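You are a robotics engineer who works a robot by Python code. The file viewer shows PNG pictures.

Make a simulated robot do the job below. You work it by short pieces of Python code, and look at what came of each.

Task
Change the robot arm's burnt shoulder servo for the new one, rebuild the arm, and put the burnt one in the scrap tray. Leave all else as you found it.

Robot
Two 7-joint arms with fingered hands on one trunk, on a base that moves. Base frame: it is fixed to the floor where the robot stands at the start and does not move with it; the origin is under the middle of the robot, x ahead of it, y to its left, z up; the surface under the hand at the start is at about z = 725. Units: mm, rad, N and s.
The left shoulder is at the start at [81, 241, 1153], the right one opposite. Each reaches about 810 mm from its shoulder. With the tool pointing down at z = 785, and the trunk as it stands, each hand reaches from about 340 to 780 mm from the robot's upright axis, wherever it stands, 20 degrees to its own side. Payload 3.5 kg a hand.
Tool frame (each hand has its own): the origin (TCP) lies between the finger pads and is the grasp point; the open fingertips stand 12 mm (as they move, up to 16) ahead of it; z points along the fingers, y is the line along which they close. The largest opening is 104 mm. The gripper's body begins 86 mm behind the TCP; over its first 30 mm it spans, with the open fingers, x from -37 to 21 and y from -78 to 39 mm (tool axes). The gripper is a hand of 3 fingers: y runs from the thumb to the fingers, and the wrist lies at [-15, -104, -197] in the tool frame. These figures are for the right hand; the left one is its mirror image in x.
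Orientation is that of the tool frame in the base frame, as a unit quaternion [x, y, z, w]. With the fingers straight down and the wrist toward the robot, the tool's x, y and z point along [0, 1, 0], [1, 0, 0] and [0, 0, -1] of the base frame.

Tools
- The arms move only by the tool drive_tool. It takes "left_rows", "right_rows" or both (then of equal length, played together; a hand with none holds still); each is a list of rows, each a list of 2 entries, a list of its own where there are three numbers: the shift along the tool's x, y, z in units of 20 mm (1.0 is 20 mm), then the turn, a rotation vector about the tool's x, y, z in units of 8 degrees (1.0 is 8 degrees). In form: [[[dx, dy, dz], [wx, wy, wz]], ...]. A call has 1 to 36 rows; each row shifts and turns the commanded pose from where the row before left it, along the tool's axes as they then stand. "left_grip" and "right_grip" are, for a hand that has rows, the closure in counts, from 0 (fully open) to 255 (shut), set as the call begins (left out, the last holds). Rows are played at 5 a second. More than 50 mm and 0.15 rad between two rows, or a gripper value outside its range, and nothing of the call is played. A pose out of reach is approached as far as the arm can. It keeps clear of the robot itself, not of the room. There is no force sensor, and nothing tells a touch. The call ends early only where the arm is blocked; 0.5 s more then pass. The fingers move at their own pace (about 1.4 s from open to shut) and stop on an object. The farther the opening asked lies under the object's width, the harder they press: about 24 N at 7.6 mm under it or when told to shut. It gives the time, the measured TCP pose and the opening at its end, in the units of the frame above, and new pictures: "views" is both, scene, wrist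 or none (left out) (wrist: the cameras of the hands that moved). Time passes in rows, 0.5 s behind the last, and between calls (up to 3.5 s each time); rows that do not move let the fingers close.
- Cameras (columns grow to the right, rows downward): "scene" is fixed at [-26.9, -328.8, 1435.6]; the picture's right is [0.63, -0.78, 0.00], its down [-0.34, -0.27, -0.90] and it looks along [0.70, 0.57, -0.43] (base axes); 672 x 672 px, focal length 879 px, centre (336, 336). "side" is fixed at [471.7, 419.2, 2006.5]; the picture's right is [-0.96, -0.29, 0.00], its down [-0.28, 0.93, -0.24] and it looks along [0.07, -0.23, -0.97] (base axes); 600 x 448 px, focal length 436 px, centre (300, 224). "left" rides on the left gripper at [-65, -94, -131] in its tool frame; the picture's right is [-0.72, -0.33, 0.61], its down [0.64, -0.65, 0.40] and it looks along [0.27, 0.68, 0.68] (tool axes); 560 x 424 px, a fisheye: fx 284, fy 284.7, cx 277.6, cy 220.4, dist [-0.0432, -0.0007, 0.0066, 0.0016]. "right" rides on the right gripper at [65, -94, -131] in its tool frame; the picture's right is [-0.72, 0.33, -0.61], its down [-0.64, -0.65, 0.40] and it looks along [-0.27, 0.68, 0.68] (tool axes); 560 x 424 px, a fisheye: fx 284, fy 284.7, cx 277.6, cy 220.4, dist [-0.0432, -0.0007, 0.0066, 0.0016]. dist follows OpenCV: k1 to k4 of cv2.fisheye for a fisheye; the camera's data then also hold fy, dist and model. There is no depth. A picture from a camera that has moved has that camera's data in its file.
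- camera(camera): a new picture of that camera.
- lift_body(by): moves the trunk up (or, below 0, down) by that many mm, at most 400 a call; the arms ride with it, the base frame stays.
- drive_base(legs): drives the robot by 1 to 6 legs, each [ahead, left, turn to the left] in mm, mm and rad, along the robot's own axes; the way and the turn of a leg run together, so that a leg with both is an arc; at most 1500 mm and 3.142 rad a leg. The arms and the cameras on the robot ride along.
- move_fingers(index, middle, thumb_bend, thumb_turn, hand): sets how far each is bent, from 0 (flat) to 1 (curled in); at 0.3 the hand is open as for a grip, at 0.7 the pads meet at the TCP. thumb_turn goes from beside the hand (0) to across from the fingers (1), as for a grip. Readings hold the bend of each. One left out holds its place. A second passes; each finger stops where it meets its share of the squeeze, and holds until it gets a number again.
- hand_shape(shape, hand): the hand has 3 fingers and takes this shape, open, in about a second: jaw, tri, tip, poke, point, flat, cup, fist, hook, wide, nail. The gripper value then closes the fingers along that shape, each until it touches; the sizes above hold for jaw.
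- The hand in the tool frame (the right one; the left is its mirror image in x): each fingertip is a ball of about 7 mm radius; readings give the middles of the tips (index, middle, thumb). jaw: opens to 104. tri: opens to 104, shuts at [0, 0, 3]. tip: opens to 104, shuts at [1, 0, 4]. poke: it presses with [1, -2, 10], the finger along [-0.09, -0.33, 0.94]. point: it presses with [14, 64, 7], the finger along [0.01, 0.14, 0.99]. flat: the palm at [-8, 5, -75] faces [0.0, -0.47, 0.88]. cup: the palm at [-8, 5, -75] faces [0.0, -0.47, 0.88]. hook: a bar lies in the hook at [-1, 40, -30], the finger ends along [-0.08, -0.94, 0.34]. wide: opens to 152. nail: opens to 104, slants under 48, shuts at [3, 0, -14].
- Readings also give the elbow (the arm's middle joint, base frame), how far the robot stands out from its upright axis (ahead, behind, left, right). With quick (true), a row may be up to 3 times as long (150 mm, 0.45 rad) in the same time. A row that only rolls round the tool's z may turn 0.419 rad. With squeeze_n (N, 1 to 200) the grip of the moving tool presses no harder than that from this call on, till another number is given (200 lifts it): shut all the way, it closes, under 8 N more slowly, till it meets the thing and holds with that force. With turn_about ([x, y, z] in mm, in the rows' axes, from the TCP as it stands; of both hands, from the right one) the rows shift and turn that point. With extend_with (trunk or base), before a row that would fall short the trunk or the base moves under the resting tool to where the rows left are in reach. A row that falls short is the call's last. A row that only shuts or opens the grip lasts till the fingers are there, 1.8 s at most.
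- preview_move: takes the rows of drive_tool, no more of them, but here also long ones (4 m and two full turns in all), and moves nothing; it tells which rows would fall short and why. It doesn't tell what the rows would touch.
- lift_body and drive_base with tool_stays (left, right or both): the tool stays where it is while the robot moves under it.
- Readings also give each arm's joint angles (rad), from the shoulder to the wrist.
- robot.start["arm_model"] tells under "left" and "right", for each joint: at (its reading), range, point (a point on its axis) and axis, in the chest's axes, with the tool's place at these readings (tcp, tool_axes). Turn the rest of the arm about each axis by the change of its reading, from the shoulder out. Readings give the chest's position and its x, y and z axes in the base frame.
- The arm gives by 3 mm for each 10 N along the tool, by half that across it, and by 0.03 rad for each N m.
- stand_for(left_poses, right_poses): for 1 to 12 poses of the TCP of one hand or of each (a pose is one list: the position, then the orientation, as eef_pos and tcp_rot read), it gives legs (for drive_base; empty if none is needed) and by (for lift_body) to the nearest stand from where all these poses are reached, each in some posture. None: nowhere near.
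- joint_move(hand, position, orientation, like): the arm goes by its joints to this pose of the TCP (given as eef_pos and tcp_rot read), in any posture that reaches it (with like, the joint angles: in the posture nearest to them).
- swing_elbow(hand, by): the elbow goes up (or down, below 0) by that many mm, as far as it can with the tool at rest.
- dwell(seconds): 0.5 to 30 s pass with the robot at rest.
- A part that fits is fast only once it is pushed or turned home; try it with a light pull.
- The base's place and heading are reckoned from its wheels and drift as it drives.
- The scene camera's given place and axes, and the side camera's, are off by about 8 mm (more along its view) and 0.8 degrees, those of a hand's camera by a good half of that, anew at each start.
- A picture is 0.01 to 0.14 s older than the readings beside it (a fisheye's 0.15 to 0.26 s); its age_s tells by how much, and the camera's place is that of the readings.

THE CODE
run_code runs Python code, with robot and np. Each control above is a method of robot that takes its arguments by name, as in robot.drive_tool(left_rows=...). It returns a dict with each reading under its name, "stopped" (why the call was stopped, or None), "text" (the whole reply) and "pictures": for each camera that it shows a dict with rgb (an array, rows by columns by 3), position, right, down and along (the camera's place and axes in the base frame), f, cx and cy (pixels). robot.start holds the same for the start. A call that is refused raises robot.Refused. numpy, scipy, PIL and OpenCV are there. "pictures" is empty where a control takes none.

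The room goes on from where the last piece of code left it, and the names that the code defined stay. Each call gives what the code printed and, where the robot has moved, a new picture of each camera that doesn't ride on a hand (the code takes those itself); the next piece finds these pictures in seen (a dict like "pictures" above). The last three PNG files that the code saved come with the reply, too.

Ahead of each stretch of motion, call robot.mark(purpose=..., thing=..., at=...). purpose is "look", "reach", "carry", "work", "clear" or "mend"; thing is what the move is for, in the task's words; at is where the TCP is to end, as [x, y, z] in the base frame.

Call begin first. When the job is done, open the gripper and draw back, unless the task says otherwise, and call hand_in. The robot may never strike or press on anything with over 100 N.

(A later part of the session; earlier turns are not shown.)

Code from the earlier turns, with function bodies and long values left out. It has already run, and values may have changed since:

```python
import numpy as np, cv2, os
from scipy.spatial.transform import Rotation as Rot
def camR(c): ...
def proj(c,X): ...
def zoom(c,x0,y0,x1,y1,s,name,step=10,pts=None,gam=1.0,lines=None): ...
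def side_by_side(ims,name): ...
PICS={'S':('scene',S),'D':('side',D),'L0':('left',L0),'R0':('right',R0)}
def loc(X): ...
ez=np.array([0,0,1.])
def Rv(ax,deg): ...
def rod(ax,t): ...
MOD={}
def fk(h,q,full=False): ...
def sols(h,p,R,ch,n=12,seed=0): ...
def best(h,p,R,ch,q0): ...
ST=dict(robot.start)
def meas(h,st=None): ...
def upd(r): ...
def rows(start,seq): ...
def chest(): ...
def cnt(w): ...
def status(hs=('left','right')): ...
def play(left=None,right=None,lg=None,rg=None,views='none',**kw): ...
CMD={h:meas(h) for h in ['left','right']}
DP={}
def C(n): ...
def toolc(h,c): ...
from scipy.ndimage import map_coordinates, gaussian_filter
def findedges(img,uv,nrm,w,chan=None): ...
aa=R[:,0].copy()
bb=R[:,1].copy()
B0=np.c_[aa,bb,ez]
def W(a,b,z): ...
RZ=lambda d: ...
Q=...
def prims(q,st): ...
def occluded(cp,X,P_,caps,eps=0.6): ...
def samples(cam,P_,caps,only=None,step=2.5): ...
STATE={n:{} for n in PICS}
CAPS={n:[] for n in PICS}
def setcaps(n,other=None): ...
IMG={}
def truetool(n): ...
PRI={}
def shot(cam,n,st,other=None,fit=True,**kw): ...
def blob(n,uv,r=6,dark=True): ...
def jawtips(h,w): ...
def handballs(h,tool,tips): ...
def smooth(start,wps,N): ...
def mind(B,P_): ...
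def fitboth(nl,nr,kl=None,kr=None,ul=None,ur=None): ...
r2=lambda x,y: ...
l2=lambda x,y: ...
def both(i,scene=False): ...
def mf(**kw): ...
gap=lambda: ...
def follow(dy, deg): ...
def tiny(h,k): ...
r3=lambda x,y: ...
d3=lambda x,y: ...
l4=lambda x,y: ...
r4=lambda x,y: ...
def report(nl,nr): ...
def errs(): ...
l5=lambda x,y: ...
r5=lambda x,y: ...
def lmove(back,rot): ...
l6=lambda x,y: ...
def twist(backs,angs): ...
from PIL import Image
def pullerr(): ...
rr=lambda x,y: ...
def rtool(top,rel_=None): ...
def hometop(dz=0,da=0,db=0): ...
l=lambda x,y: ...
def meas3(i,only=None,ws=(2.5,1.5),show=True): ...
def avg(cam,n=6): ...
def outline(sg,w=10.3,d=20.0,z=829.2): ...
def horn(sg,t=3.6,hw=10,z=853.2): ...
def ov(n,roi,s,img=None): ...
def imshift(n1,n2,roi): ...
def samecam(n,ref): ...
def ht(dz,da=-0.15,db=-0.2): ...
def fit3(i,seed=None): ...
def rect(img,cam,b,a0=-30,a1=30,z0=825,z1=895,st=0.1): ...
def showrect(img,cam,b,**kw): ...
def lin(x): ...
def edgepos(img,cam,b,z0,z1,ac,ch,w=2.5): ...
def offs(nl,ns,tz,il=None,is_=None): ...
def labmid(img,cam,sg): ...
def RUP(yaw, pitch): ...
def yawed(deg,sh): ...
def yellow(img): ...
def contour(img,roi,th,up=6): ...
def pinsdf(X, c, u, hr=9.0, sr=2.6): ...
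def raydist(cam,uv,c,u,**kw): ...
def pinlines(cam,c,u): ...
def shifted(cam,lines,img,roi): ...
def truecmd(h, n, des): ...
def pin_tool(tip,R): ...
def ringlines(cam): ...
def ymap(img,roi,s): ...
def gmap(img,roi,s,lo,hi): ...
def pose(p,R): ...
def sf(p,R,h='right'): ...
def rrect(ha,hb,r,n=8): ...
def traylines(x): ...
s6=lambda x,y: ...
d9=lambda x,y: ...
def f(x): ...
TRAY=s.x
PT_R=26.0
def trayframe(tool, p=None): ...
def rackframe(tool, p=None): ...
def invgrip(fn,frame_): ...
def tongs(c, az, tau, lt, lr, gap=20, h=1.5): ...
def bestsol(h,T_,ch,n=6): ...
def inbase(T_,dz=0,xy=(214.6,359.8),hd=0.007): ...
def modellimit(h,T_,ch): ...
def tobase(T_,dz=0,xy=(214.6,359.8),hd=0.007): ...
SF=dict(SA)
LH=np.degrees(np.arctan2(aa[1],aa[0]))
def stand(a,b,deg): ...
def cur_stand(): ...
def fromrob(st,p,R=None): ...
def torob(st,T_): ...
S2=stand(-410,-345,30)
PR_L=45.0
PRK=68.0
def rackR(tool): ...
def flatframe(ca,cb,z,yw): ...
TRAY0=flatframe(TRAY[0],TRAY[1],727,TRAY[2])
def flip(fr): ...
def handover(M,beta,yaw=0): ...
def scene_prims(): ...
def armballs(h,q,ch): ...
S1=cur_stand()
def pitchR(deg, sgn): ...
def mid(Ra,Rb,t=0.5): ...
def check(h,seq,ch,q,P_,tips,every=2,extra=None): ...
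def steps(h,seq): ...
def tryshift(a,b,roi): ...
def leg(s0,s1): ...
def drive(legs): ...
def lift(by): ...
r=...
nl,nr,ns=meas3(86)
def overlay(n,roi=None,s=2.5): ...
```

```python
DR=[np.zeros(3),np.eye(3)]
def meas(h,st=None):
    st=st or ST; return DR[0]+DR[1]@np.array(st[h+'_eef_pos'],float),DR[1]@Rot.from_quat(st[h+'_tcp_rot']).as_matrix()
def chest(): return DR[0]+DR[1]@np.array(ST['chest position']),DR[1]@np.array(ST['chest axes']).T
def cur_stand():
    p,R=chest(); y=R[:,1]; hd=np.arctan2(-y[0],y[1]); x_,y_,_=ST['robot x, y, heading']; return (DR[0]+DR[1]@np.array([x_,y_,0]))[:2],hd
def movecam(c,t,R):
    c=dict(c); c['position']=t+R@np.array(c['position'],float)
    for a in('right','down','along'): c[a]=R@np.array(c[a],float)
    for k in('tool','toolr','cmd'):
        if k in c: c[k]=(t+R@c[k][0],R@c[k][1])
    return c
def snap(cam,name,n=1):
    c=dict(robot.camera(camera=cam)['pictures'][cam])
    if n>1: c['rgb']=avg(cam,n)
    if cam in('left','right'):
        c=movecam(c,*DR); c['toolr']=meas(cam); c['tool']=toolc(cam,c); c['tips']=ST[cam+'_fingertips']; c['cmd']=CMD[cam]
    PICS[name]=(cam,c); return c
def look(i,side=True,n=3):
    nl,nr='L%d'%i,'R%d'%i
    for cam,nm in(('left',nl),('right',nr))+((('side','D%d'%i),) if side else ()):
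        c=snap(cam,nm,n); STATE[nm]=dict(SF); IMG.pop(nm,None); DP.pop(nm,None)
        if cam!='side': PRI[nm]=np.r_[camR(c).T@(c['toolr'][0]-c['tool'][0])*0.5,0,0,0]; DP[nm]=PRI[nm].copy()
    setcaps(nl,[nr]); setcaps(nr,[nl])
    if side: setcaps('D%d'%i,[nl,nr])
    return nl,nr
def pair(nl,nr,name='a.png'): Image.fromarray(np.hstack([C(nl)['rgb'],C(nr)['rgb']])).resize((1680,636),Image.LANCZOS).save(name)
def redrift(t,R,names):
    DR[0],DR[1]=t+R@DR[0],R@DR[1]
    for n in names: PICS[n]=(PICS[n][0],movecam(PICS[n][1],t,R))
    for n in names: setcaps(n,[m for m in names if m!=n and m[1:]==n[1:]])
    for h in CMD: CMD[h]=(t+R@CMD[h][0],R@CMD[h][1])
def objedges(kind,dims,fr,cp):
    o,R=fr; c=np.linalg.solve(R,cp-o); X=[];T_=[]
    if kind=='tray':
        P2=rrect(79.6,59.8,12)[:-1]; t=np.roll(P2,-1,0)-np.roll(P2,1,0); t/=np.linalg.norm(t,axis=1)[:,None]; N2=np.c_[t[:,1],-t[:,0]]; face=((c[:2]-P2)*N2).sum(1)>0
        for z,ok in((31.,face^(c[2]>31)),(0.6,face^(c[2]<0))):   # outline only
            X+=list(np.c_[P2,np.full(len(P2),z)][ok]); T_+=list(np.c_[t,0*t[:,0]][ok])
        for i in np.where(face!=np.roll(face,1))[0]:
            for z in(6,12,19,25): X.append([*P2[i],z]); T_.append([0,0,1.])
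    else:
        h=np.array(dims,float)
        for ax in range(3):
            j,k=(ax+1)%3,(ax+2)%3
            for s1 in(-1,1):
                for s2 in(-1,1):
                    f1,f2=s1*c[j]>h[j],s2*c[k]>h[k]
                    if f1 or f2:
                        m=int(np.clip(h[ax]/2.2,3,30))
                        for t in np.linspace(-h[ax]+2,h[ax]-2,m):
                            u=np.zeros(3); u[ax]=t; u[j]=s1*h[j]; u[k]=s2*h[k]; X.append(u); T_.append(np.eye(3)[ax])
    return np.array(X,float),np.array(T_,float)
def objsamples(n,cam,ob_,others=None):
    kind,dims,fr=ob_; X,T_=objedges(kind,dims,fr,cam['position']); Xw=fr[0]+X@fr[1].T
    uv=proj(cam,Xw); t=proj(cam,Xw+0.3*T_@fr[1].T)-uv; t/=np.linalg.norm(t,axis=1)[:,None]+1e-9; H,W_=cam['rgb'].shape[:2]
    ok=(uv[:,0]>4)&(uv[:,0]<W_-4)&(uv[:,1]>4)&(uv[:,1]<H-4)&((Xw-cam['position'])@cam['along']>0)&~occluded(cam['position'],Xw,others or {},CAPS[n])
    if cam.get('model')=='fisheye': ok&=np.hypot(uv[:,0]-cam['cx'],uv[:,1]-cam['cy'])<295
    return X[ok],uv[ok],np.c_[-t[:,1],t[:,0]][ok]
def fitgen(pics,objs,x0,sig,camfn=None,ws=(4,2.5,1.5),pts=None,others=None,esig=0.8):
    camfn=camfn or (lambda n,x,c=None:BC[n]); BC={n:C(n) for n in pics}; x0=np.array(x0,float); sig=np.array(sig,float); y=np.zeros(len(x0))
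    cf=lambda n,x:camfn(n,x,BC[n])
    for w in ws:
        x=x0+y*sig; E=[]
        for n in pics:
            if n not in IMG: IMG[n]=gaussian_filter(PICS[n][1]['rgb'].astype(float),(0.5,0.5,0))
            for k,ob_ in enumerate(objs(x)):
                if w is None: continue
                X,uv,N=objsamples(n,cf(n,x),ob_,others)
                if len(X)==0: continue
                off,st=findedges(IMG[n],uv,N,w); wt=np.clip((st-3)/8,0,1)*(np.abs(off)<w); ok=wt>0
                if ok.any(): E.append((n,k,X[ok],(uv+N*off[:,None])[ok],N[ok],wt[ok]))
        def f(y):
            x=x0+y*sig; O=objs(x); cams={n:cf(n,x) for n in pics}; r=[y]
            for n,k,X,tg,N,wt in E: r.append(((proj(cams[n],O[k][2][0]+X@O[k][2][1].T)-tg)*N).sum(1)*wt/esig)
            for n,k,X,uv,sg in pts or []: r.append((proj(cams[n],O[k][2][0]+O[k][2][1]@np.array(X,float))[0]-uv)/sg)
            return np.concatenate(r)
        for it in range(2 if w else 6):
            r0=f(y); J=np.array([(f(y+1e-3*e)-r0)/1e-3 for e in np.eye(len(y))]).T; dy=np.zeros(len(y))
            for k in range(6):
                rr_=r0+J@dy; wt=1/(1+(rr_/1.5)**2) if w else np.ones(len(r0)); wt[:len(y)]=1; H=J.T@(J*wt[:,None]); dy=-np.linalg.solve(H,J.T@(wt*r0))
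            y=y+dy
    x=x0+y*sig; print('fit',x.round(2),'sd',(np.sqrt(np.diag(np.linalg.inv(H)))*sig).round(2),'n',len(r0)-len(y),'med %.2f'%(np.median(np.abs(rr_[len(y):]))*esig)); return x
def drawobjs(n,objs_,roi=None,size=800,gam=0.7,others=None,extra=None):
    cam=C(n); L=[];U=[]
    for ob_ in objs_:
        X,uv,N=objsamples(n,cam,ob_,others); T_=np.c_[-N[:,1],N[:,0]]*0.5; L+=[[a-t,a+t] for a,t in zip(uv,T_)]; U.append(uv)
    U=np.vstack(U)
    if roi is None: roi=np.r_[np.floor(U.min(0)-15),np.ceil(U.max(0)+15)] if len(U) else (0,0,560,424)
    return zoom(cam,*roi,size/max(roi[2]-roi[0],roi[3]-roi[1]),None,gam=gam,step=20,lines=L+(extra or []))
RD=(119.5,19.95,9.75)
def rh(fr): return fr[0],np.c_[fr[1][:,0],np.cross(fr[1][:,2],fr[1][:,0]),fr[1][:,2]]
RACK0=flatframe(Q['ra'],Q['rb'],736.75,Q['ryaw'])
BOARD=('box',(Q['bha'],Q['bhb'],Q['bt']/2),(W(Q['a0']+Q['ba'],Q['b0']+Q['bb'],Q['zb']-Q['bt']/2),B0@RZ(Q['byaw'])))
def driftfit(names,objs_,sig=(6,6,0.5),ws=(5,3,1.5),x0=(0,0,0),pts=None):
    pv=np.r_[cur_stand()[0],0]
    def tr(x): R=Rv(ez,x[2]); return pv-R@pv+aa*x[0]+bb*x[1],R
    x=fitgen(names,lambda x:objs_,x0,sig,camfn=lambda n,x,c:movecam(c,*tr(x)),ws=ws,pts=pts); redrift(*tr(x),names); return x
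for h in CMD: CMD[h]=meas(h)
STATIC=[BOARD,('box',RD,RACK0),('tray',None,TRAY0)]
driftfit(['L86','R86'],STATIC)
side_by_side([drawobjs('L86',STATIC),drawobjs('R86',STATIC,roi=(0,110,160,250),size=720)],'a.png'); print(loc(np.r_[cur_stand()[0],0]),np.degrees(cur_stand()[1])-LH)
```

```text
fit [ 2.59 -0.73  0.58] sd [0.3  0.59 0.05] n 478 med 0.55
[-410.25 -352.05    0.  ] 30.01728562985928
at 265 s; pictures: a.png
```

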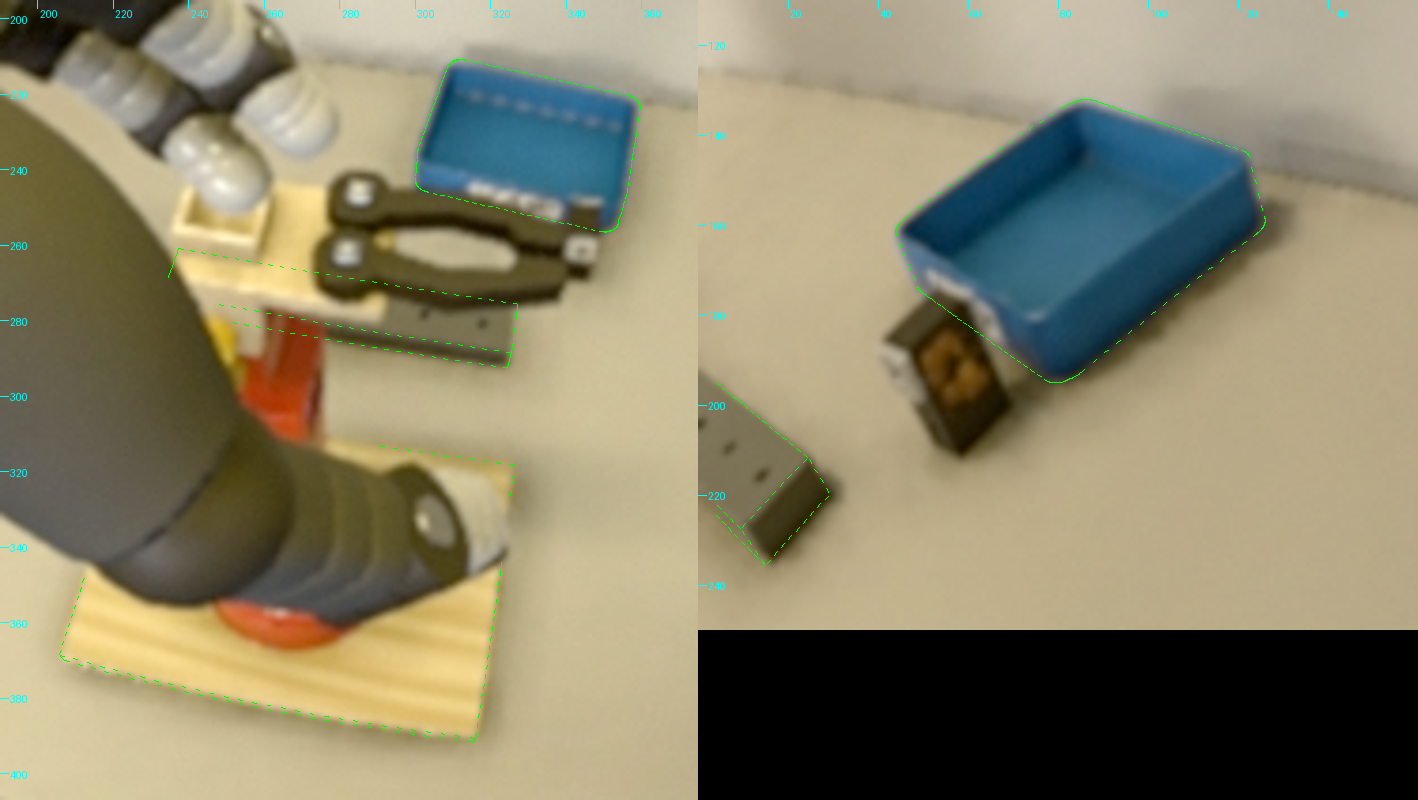

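```python
S2=cur_stand(); SP=scene_prims(); G_RACK=invgrip(rackR,RACK0)
HR,HL_,HF=handover((70,-265,960),50,30)
PRE=(G_RACK[0]+ez*30,G_RACK[1])
seq=smooth(CMD['right'],[(W(190,-150,850),mid(CMD['right'][1],G_RACK[1],0.8)),(G_RACK[0]+ez*65-bb*20,G_RACK[1]),PRE],19); print(steps('right',seq))
qs=check('right',seq+[G_RACK],chest(),ST['right_joint angles'],SP,jawtips('right',64),every=3)
up=[(G_RACK[0]+ez*70-bb*15,G_RACK[1]),(W(160,-170,880),mid(G_RACK[1],HR[1],0.3)),HR]
seq2=smooth(G_RACK,up,16)
def boxballs(fr,h,name,r=10):
    n=[max(2,int(np.ceil((2*x-2*min(r,x))/15))+1) for x in h]; g=np.stack(np.meshgrid(*[np.linspace(-(x-min(r,x)),x-min(r,x),k) for x,k in zip(h,n)]),-1).reshape(-1,3)
    return fr[0]+g@fr[1].T,np.full(len(g),float(r)),[name]*len(g)
SPn={k:v for k,v in SP.items() if k!='rack'}
check('right',seq2,chest(),qs[-1],SPn,jawtips('right',40),extra=lambda T_:mind(boxballs(rackR(T_),RD,'rack'),SPn))
print(robot.preview_move(right_rows=rows(CMD['right'],seq+[G_RACK]+seq2))['text'])
```

```text
(np.float64(43.8), np.float64(0.021))
  2 [ 207. -500.  850.] [-0.19  2.13 -0.58  2.05 -0.98 -0.4  -2.53] e0 hand (105, 'table', 'middle') arm (193, 'table', 'wrist') 
  5 [ 200. -405.  850.] [-0.55  2.49 -0.26  2.17 -0.53 -0.63 -2.6 ] e0 hand (106, 'table', 'middle') arm (197, 'table', 'wrist') 
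  8 [ 194. -282.  850.] [-0.72  2.57  0.18  2.1   0.17 -0.66 -3.  ] e63 hand (106, 'table', 'middle') arm (199, 'table', 'wrist') 
  11 [ 190. -157.  850.] [-0.86  2.57  0.42  1.89  0.61 -0.7  -3.  ] e313 hand (58, 'burnt', 'middle') arm (199, 'table', 'wrist') 
  14 [190. -54. 820.] [-1.07  2.57  0.61  1.67  0.77 -0.86 -3.  ] e518 hand (50, 'chF2', 'cam') arm (168, 'table', 'wrist') 
  17 [190. -20. 779.] [-1.15  2.57  0.65  1.58  0.71 -0.91 -3.  ] e582 hand (23, 'rack', 'middle') arm (153, 'table', 'wrist') 
  19 [190. -17. 743.] [-1.15  2.57  0.63  1.54  0.64 -0.89 -3.  ] e591 hand (0, 'table', 'middle') arm (154, 'table', 'wrist') 
  1 [190. -19. 767.] [-1.15  2.57  0.64  1.56  0.69 -0.9  -3.  ] e584 hand (24, 'table', 'middle') arm (153, 'table', 'wrist') (23, 'table', 'rack')
  3 [190. -32. 813.] [-1.12  2.57  0.65  1.63  0.78 -0.91 -3.  ] e561 hand (44, 'chF2', 'cam') arm (160, 'table', 'wrist') (50, 'burnt', 'rack')
  5 [182. -88. 850.] [-0.94  2.57  0.51  1.78  0.59 -0.66 -3.  ] e377 hand (59, 'jaws', 'cam') arm (195, 'table', 'wrist') (65, 'burnt', 'rack')
  7 [ 160. -170.  880.] [-0.79  2.57  0.42  2.    0.21 -0.56 -3.  ] e116 hand (101, 'burnt', 'middle') arm (201, 'jaws', 'wrist') (103, 'chF2', 'rack')
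  9 [ 135. -221.  907.] [-0.72  2.38  0.34  2.14 -0.42 -0.45 -2.76] e0 hand (146, 'burnt', 'middle') arm (223, 'table', 'wrist') (104, 'chF2', 'rack')
  11 [ 110. -259.  928.] [-0.75  2.    0.4   2.18 -1.04 -0.26 -2.44] e0 hand (180, 'table', 'middle') arm (216, 'table', 'wrist') (74, 'jaws', 'rack')
  13 [  90. -278.  939.] [-0.84  1.81  0.5   2.17 -1.92 -0.23 -1.68] e0 hand (192, 'table', 'middle') arm (206, 'table', 'wrist') (81, 'jaws', 'rack')
  15 [  81. -284.  943.] [-0.71  1.87  0.28  2.16 -1.94 -0.39 -1.64] e0 hand (197, 'table', 'middle') arm (201, 'table', 'wrist') (88, 'jaws', 'rack')
right hand would fall short: row 9, 10, 11, 12, 13, 14, 15, 16, 18, 33, 34 (row 9: joint 2, 7 at its end (1 is at the shoulder); short by 33.0 mm and 0.035 rad; another posture of the arm reaches the last pose; with extend_with the robot looks for a place from which the rows are in reach)
right fingertips at the last pose, as now bent (base frame): [[633.0, -150.0, 948.0], [634.0, -154.0, 932.0], [519.0, -183.0, 943.0]]
at 265 s; pictures: scene, side
```

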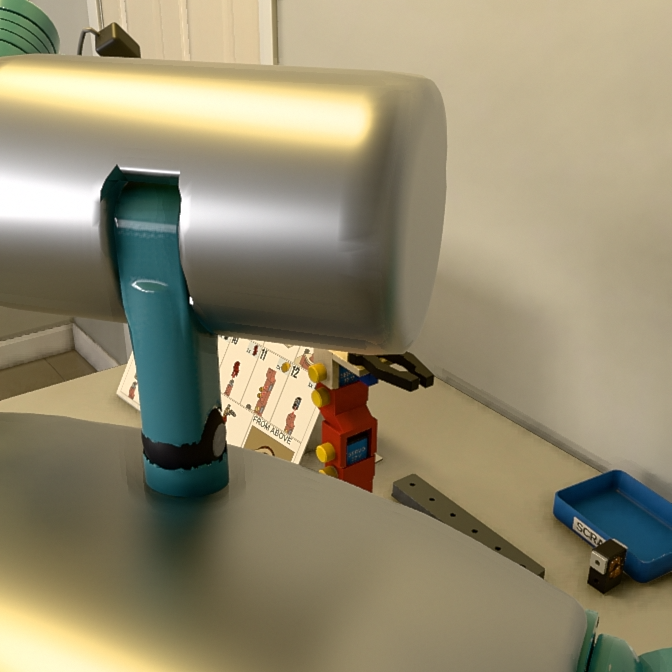

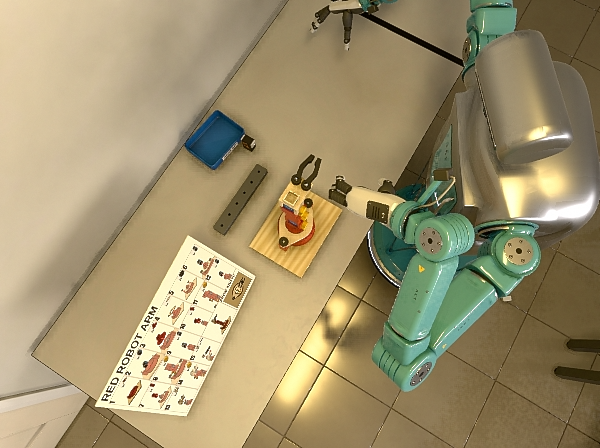

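```python
JM=(W(190,-350,880),mid(CMD['right'][1],G_RACK[1],0.6))
qj,m_,el=best('right',*JM,chest(),[1.4,0.8,-1.7,1.9,0.7,-0.4,1.9]); print(qj.round(2),m_,el.round())
q0=np.array(ST['right_joint angles']); ch=chest()
for t in np.linspace(0,1,11):
    q=q0+t*(qj-q0); p_,R_=fk('right',q); T_=(ch[0]+ch[1]@p_,ch[1]@R_); print(round(t,1),loc(T_[0]).round(),mind(handballs('right',T_,jawtips('right',104)),SP),mind(armballs('right',q,ch),SP))
seq=smooth(JM,[(W(190,-150,850),G_RACK[1]),(G_RACK[0]+ez*65-bb*20,G_RACK[1]),PRE],14)
qs=check('right',seq+[G_RACK],ch,qj,SP,jawtips('right',64),every=3)
qh=check('right',seq2,ch,qs[-1],SPn,jawtips('right',40),every=3)[-1]
G_TRAY=invgrip(trayframe,TRAY0)
check('right',smooth(HR,[(W(330,-260,830),G_TRAY[1]),G_TRAY],12),ch,qh,SPn,jawtips('right',138),every=3);
```

```text
[ 0.92  1.31 -0.91  2.23  0.67 -1.07  1.73] 0.2836817828854228 [   3. -720. 1059.]
0.0 [ 210. -537.  851.] (106, 'table', 'middle') (192, 'table', 'wrist')
0.1 [ 237. -504.  890.] (127, 'table', 'middle') (192, 'table', 'wrist')
0.2 [ 267. -495.  925.] (136, 'wall', 'index') (193, 'table', 'wrist')
0.3 [ 292. -502.  947.] (126, 'wall', 'index') (195, 'table', 'wrist')
0.4 [ 307. -515.  949.] (122, 'wall', 'index') (198, 'table', 'wrist')
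0.5 [ 310. -521.  933.] (125, 'wall', 'index') (201, 'table', 'wrist')
0.6 [ 300. -511.  908.] (126, 'wall', 'middle') (205, 'table', 'wrist')
0.7 [ 279. -483.  885.] (132, 'wall', 'middle') (209, 'table', 'wrist')
0.8 [ 252. -442.  871.] (115, 'table', 'thumb') (216, 'table', 'wrist')
0.9 [ 221. -395.  870.] (117, 'table', 'thumb') (224, 'table', 'wrist')
1.0 [ 190. -350.  880.] (136, 'table', 'middle') (234, 'table', 'wrist')
  2 [ 190. -306.  877.] [ 0.96  1.11 -0.9   2.18  0.61 -1.25  1.7 ] e0 hand (134, 'table', 'middle') arm (233, 'table', 'wrist') 
  5 [ 190. -207.  862.] [ 1.08  0.72 -0.98  1.95  0.47 -1.44  1.67] e0 hand (84, 'burnt', 'index') arm (154, 'jaws', 'fore') 
  8 [190. -93. 835.] [ 1.17  0.33 -1.07  1.54  0.34 -1.42  1.64] e0 hand (55, 'burnt', 'middle') arm (57, 'jaws', 'fore') 
  11 [190. -26. 793.] [ 1.18  0.09 -1.09  1.14  0.24 -1.24  1.63] e0 hand (35, 'rack', 'middle') arm (59, 'jaws', 'fore') 
  14 [190. -17. 743.] [ 1.13  0.01 -1.08  0.95  0.17 -1.09  1.64] e0 hand (0, 'table', 'middle') arm (57, 'chF2', 'fore') 
  2 [190. -23. 788.] [ 1.15  0.06 -1.03  1.12  0.19 -1.23  1.59] e0 hand (44, 'chF2', 'cam') arm (62, 'chF2', 'fore') 
  5 [182. -88. 850.] [ 1.06  0.34 -0.9   1.62  0.34 -1.35  1.54] e0 hand (59, 'jaws', 'cam') arm (74, 'jaws', 'fore') 
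  8 [ 147. -197.  895.] [ 0.77  0.8  -0.64  2.09  0.67 -1.09  1.49] e0 hand (123, 'burnt', 'middle') arm (166, 'table', 'upper') 
  11 [ 110. -259.  928.] [ 0.45  1.17 -0.45  2.18  1.21 -0.5   1.22] e0 hand (180, 'table', 'middle') arm (216, 'table', 'wrist') 
  14 [  83. -283.  943.] [ 0.16  1.24 -0.25  2.16  1.98 -0.33  0.49] e0 hand (196, 'table', 'middle') arm (202, 'table', 'wrist') 
  15 [  81. -284.  943.] [ 0.11  1.19 -0.18  2.16  1.97 -0.37  0.48] e0 hand (197, 'table', 'middle') arm (201, 'table', 'wrist') 
  2 [ 158. -286.  925.] [ 0.28  1.09 -0.25  1.97  1.77 -0.43  0.63] e0 hand (157, 'burnt', 'middle') arm (188, 'table', 'wrist') 
  5 [ 286. -271.  866.] [ 0.58  0.87 -0.47  1.6   1.15 -0.38  1.08] e0 hand (85, 'wall', 'middle') arm (140, 'table', 'wrist') 
  8 [ 352. -224.  790.] [ 0.76  0.55 -0.53  1.13  0.88 -0.27  1.1 ] e0 hand (18, 'wall', 'index') arm (68, 'table', 'wrist') 
  11 [ 358. -166.  746.] [ 1.03  0.43 -1.07  0.72  1.26  0.04  1.04] e0 hand (-14, 'burnt', 'thumb') arm (24, 'table', 'wrist')
at 265 s; pictures: none, as the robot has not moved
```

```python
def rawpose(T_): return DR[1].T@(T_[0]-DR[0]),DR[1].T@T_[1]
def jmove(h,T_,like):
    p,R=rawpose(T_); r=upd(robot.joint_move(hand=h,position=list(map(float,p)),orientation=list(map(float,Rot.from_matrix(R).as_quat())),like=list(map(float,like)))); CMD[h]=T_
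    print('t',r['t'],'stopped',r['stopped']); status([h]); return r
r=jmove('right',JM,qj)
PRE=(G_RACK[0]+ez*26,G_RACK[1])
seq=smooth(CMD['right'],[(W(187,-160,815),G_RACK[1]),(G_RACK[0]+ez*45-bb*30,G_RACK[1]),PRE],14); print(steps('right',seq))
check('right',seq,chest(),ST['right_joint angles'],SP,jawtips('right',58),every=3)
pv=robot.preview_move(right_rows=rows(CMD['right'],seq+[G_RACK]))['text']; print(pv)
if pv.startswith('every') and not r['stopped']:
    r=play(right=seq,rg=cnt(58))
nl,nr=look(87); pair(nl,nr)
```

```text
t 269.5 stopped None
right loc [ 190.62 -350.41  881.7 ] err(loc) [ 0.62 -0.41  1.7 ] rot err deg [ 0.09 -0.1   0.19] w 103.8 tips [[5.8, 59.3, 2.8], [-10.4, 59.6, 3.3], [0.1, -58.4, 1.4]] q [0.881, 1.307, -0.852, 2.238, 0.677, -1.084, 1.714] el [  -6. -726. 1053.]
(np.float64(37.5), np.float64(0.017))
  2 [ 188. -311.  864.] [ 0.9   1.11 -0.86  2.18  0.59 -1.23  1.7 ] e0 hand (121, 'table', 'middle') arm (220, 'table', 'wrist') 
  5 [ 187. -219.  832.] [ 0.98  0.74 -0.95  1.97  0.41 -1.39  1.66] e0 hand (68, 'burnt', 'index') arm (170, 'jaws', 'fore') 
  8 [ 188. -111.  804.] [ 1.07  0.36 -1.02  1.58  0.27 -1.39  1.62] e0 hand (25, 'burnt', 'middle') arm (85, 'jaws', 'fore') 
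  11 [190. -33. 781.] [ 1.13  0.09 -1.04  1.17  0.2  -1.24  1.61] e0 hand (23, 'rack', 'middle') arm (69, 'jaws', 'fore') 
  13 [190. -17. 769.] [ 1.14  0.02 -1.03  1.04  0.17 -1.18  1.6 ] e0 hand (14, 'rack', 'middle') arm (57, 'chF2', 'fore') 
every row is in reach
right fingertips at the last pose, as now bent (base frame): [[811.0, 50.0, 743.0], [806.0, 35.0, 736.0], [695.0, 77.0, 742.0]]
t 272.6 stopped None
right loc [189.67 -16.67 768.8 ] err(loc) [-0.63  0.71 -0.41] rot err deg [-0.01 -0.04 -0.2 ] w 58.3 tips [[5.7, 34.9, 4.5], [-11.8, 36.0, 3.8], [0.4, -37.4, 4.0]] q [1.189, 0.047, -1.136, 1.045, 0.239, -1.173, 1.669] el [  11. -376.  965.]
at 273 s; pictures: scene, side, a.png
```

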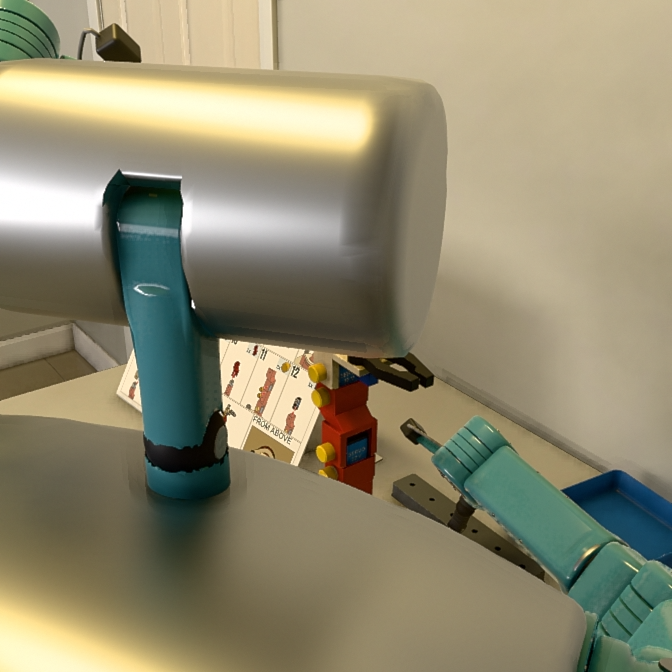

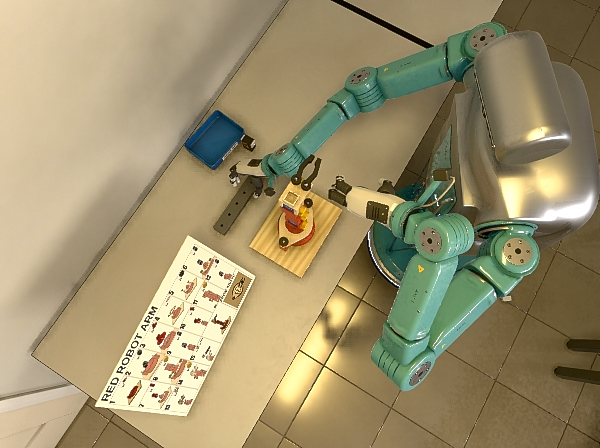

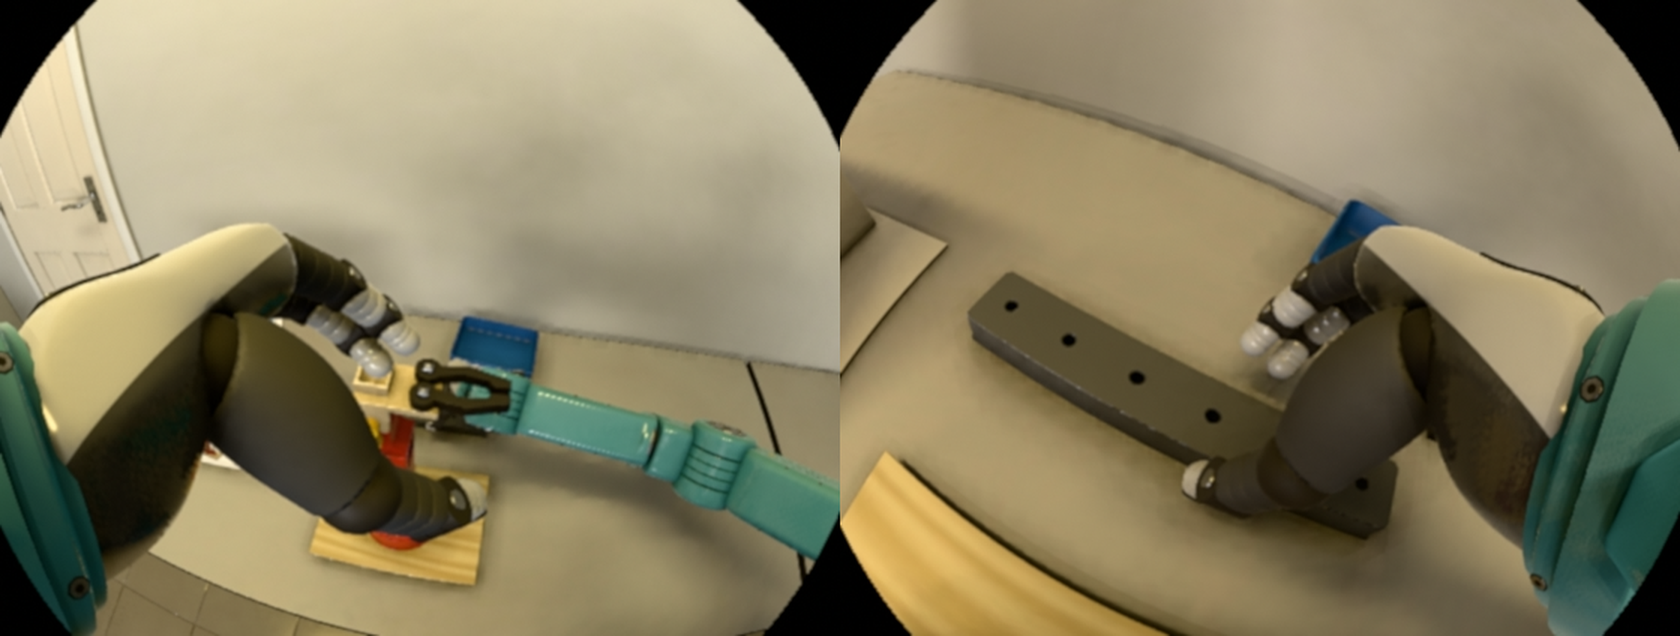

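```python
def shiftfr(fr,x): return fr[0]+B0@x[:3],Rot.from_rotvec(B0@np.radians(x[3:6])).as_matrix()@fr[1]
def fitobj(pics,kind,dims,fr,sig=(3,3,3,2,2,2),ws=(5,3,1.5),pts=None,others=None):
    x=fitgen(pics,lambda x:[(kind,dims,shiftfr(fr,x))],np.zeros(6),sig,ws=ws,pts=pts,others=others); return shiftfr(fr,x)
RK=fitobj(['R87'],'box',RD,RACK0,sig=(3,3,1.2,0.3,0.3,1))
drawobjs('R87',[('box',RD,RK)],size=1300).save('a.png')
g=truecmd('right','R87',invgrip(rackR,RK)); print(loc(g[0]),loc(G_RACK[0]))
```

```text
fit [ 0.76  1.88 -1.61  0.02  0.03  0.61] sd [0.16 0.38 0.27 0.27 0.25 0.15] n 87 med 0.20
[192.4  -15.69 742.53] [190.3  -17.37 743.21]
at 273 s; pictures: a.png
```

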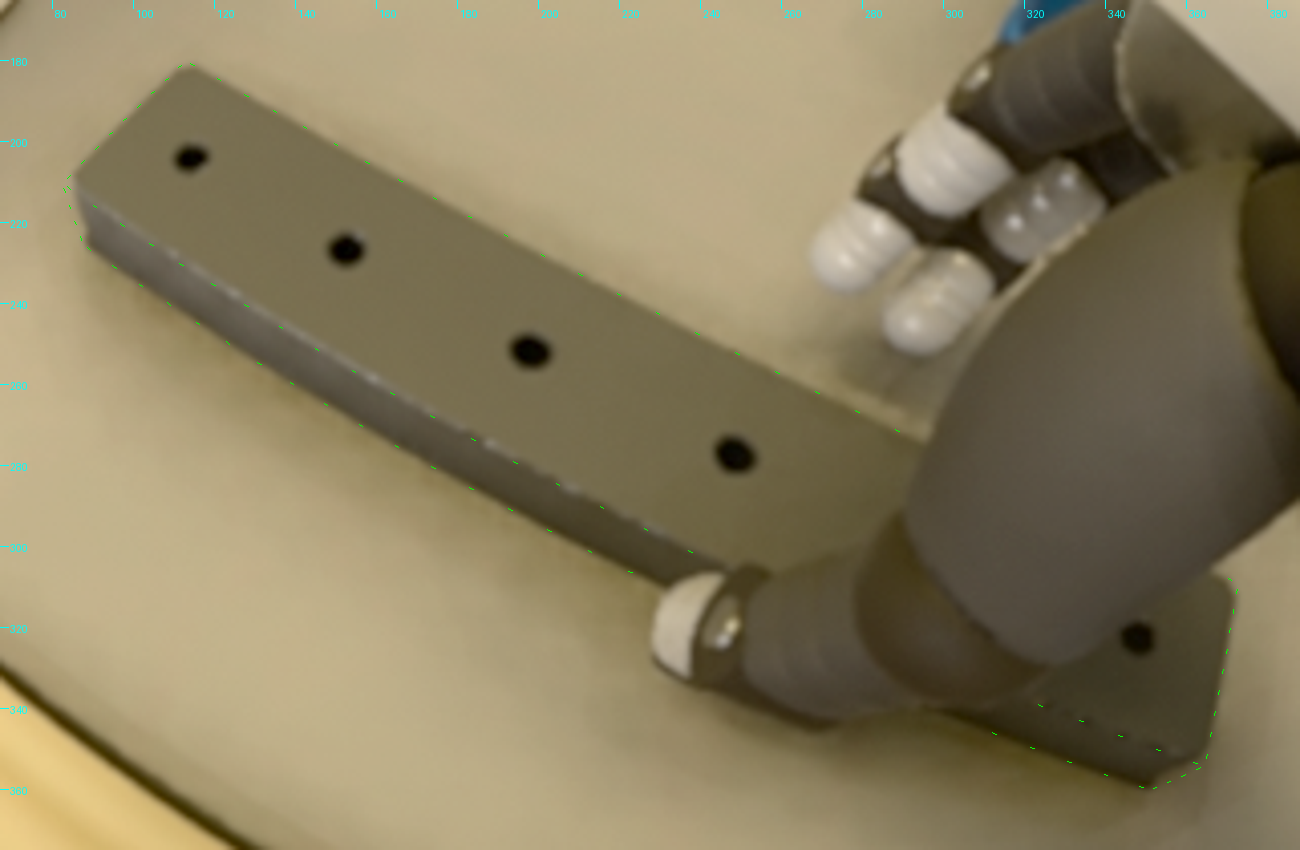

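```python
r=play(right=smooth(CMD['right'],[g],4))
r=play(right=[CMD['right']]*2,rg=cnt(28),squeeze_n=20)
p,R=CMD['right']; GRACK_CMD=(p,R)
r=play(right=[(p+ez*d,R) for d in (3,9,17,22)])
nl,nr=look(88,side=False)
RK=fitobj([nr],'box',RD,rackR(truetool(nr)),sig=(2,3,2,3,1,1))
def relto(fr,T_): return T_[1].T@(fr[0]-T_[0]),T_[1].T@fr[1]
def held(T_,rel_): return T_[0]+T_[1]@rel_[0],T_[1]@rel_[1]
RKINR=relto(RK,truetool(nr)); print(RKINR[0].round(1),RKINR[1].round(3))
drawobjs(nr,[('box',RD,RK)],size=1300).save('a.png')
```

```text
t 273.8 stopped None
right loc [191.75 -16.32 742.1 ] err(loc) [-0.65 -0.63 -0.43] rot err deg [-0.14 -0.29 -0.16] w 58.3 tips [[5.7, 34.9, 4.5], [-11.8, 36.0, 3.8], [0.4, -37.4, 4.0]] q [1.18, 0.026, -1.175, 0.949, 0.237, -1.08, 1.684] el [   1. -370.  957.]
t 275.2 stopped None
right loc [192.02 -16.56 742.  ] err(loc) [-0.38 -0.86 -0.53] rot err deg [-0.04 -0.24 -0.07] w 32.5 tips [[6.1, 23.1, 3.9], [-11.3, 24.2, 4.0], [-0.3, -25.5, 3.0]] q [1.18, 0.026, -1.175, 0.949, 0.237, -1.08, 1.686] el [   1. -370.  957.]
t 276.4 stopped None
right loc [191.27 -16.45 765.1 ] err(loc) [-1.14 -0.76  0.57] rot err deg [-0.2  -0.22 -0.08] w 34.0 tips [[6.1, 23.1, 3.9], [-11.3, 24.2, 4.0], [-0.3, -25.5, 3.0]] q [1.197, 0.047, -1.154, 1.023, 0.255, -1.147, 1.667] el [   8. -372.  962.]
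fit [-2.32 -0.4  -0.5  -3.51  0.1   0.32] sd [0.27 0.99 0.46 0.6  0.4  0.34] n 74 med 0.20
[22.1 -2.3 16.4] [[ 0.9   0.01  0.43]
 [-0.01  1.    0.  ]
 [ 0.43  0.   -0.9 ]]
at 276 s; pictures: scene, side, a.png
```

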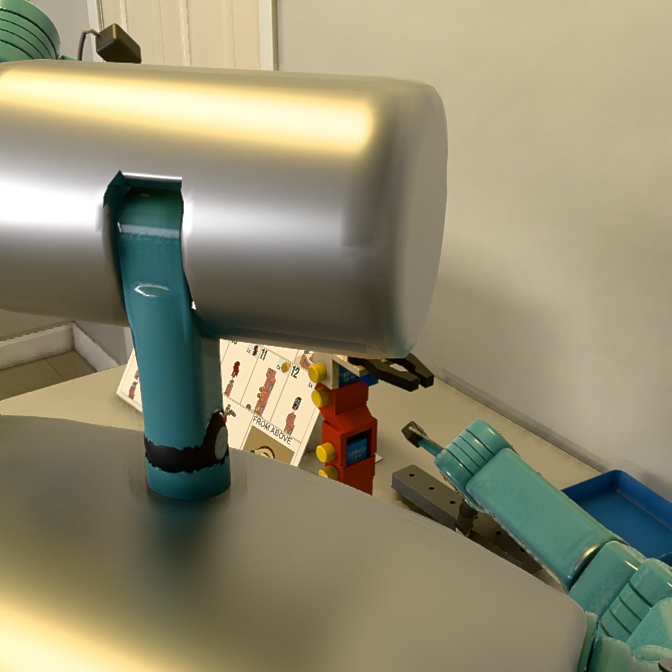

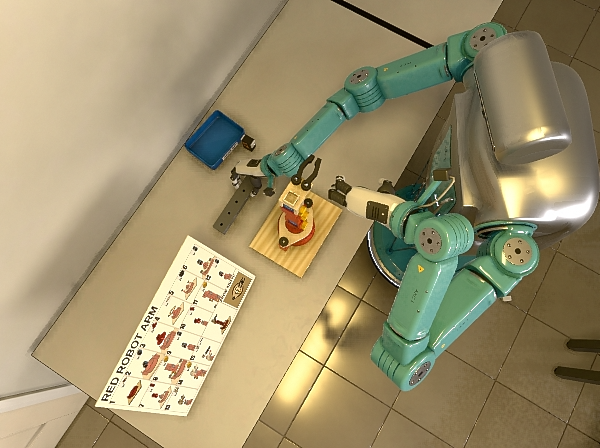

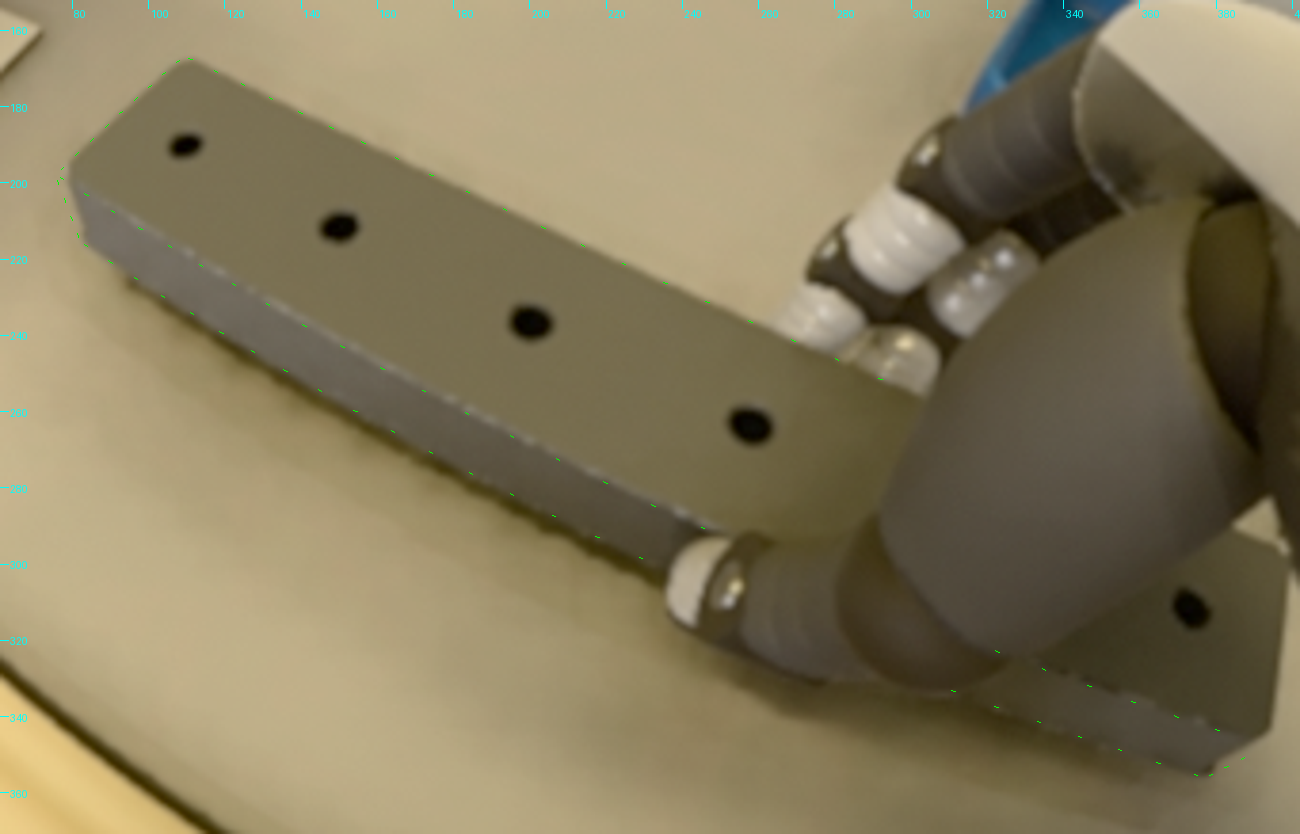

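```python
print(PRK,PR_L,PT_R,RKINR,RACK0,TRAY,TRAY0,RD)
from PIL import Image
Image.fromarray(np.hstack([C('L88')['rgb'],C('R88')['rgb']]).astype(np.uint8)).save('a.png')
Image.fromarray(C('D87')['rgb'].astype(np.uint8)).resize((1200,896)).save('b.png')
status()
```

```text
68.0 45.0 26.0 (array([22.12, -2.31, 16.44]), array([[ 0.9 ,  0.  ,  0.43],
       [-0.01,  1.  ,  0.  ],
       [ 0.43,  0.  , -0.9 ]])) (array([760.23,  91.41, 736.75]), array([[ 0.27,  0.96,  0.  ],
       [ 0.96, -0.27,  0.  ],
       [ 0.  ,  0.  ,  1.  ]])) [ 364.68 -109.68   -7.19   59.67   79.15   11.54   31.06   -0.19    0.24] (array([898.81, -67.55, 727.  ]), array([[ 0.37,  0.93,  0.  ],
       [ 0.93, -0.37,  0.  ],
       [ 0.  ,  0.  ,  1.  ]])) (119.5, 19.95, 9.75)
left loc [-122.69  -48.33 1204.2 ] err(loc) [-0.1  -0.03 -0.5 ] rot err deg [-0.15 -0.02 -0.01] w 63.2 tips [[-6.0, 39.4, 4.3], [10.8, 38.9, 4.9], [-0.3, -40.9, 2.8]] q [1.756, 0.784, -0.504, 2.251, 1.595, -1.73, 1.669] el [-352.  193. 1139.]
right loc [191.27 -16.45 765.1 ] err(loc) [-1.14 -0.76  0.57] rot err deg [-0.2  -0.22 -0.08] w 34.0 tips [[6.1, 23.1, 3.9], [-11.3, 24.2, 4.0], [-0.3, -25.5, 3.0]] q [1.197, 0.047, -1.154, 1.023, 0.255, -1.147, 1.667] el [   8. -372.  962.]
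at 276 s; pictures: a.png, b.png
```

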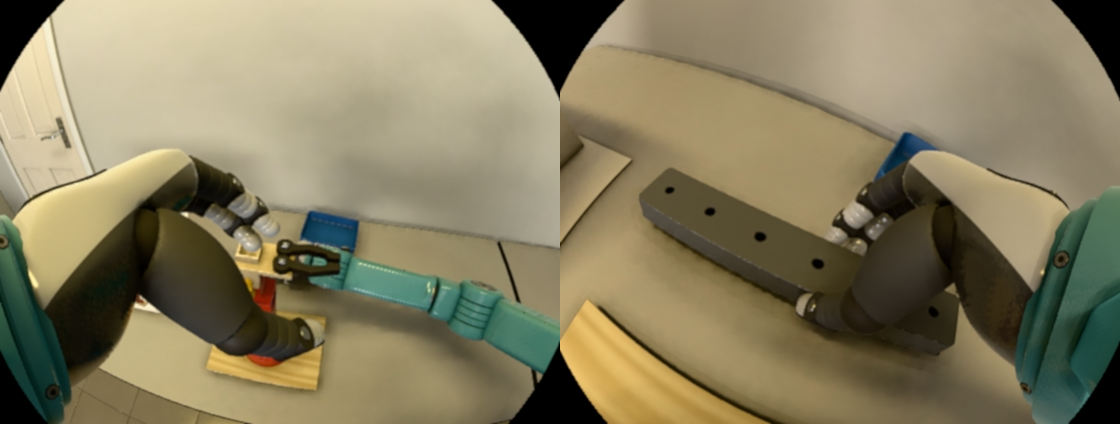

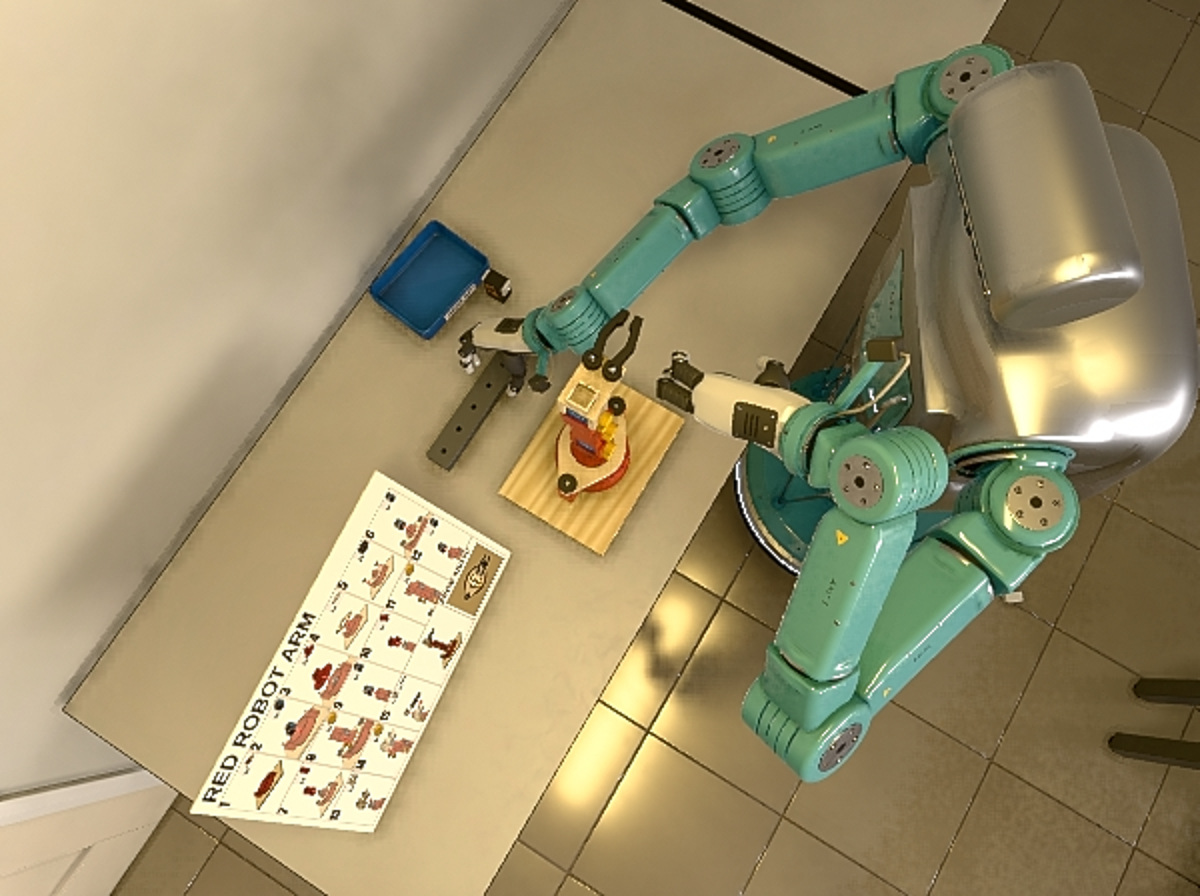

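```python
HR,HL_,HF=handover((70,-265,960),50,30)
print('HF',loc(HF[0]),(B0.T@HF[1]).round(2))
print('HR',loc(HR[0]),(B0.T@HR[1]).round(2)); print('HL',loc(HL_[0]),(B0.T@HL_[1]).round(2)); print('Lnow',(B0.T@CMD['left'][1]).round(2))
for s in sols('left',*HL_,chest(),n=16): print(s[0].round(2),round(s[1],2),loc(s[2]).round(),loc(s[3]).round())
for s in sols('right',*HR,chest(),n=16): print(s[0].round(2),round(s[1],2),loc(s[2]).round(),loc(s[3]).round())
print(MOD['left']['rng'],MOD['right']['rng'])
print(list(SPn.keys()))
```

```text
HF [  70. -265.  960.] [[-0.32  0.87  0.38]
 [ 0.56  0.5  -0.66]
 [ 0.77 -0.    0.64]]
HR [  81.19 -284.37  943.39] [[-0.15  0.87 -0.48]
 [ 0.27  0.5   0.82]
 [ 0.95 -0.   -0.31]]
HL [  38.53 -210.49 1041.07] [[-0.5   0.87 -0.04]
 [ 0.86  0.5   0.08]
 [ 0.09 -0.   -1.  ]]
Lnow [[-0.39  0.86  0.33]
 [ 0.66  0.51 -0.55]
 [-0.64  0.   -0.77]]
[ 2.2  -0.12 -1.56  1.59  1.36 -1.68  1.65] 0.28 [-182.  -17. 1241.] [ -51. -264. 1239.]
[ 2.34 -0.13 -1.69  1.59 -1.65  1.53 -1.47] 0.27 [-197.  -28. 1274.] [ -51. -264. 1239.]
[ 0.07  0.91  0.04  2.17 -1.46  0.67 -2.49] 0.34 [ -85. -717.  934.] [  87. -503.  990.]
[ 0.1   0.72  0.14  2.17  1.58 -0.88  0.67] 0.34 [-103. -684.  893.] [  87. -503.  990.]
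[ 1.34  1.47 -1.6   2.17  0.31  0.17  2.29] 0.34 [ -13. -743. 1094.] [  87. -503.  990.]
[ 1.62  1.47 -1.9   2.17 -2.66 -0.18 -1.01] 0.2 [ -10. -741. 1101.] [  87. -503.  990.]
[[-1.15  2.97]
 [-0.4   2.57]
 [-2.57  2.57]
 [ 0.03  2.51]
 [-2.86  2.86]
 [-2.01  2.01]
 [-3.    3.  ]] [[-1.15  2.97]
 [-0.4   2.57]
 [-2.57  2.57]
 [ 0.03  2.51]
 [-2.86  2.86]
 [-2.01  2.01]
 [-3.    3.  ]]
['board', '_hous', '_plate', 'postA', 'nutA', 'postB', 'nutB', 'sock', 'lo', 'sv', 'hn', 'hf', 'table', 'tray', 'burnt', 'chN', 'chF', 'chN2', 'chF2', 'link', '_link2', '_servo2', 'elo', 'eup', 'wlo', 'wup', 'slant', 'wsock', 'wfork', 'brack', 'blue', 'jaws', 'card', 'cardback', 'wall']
at 276 s; pictures: none, as the robot has not moved
```

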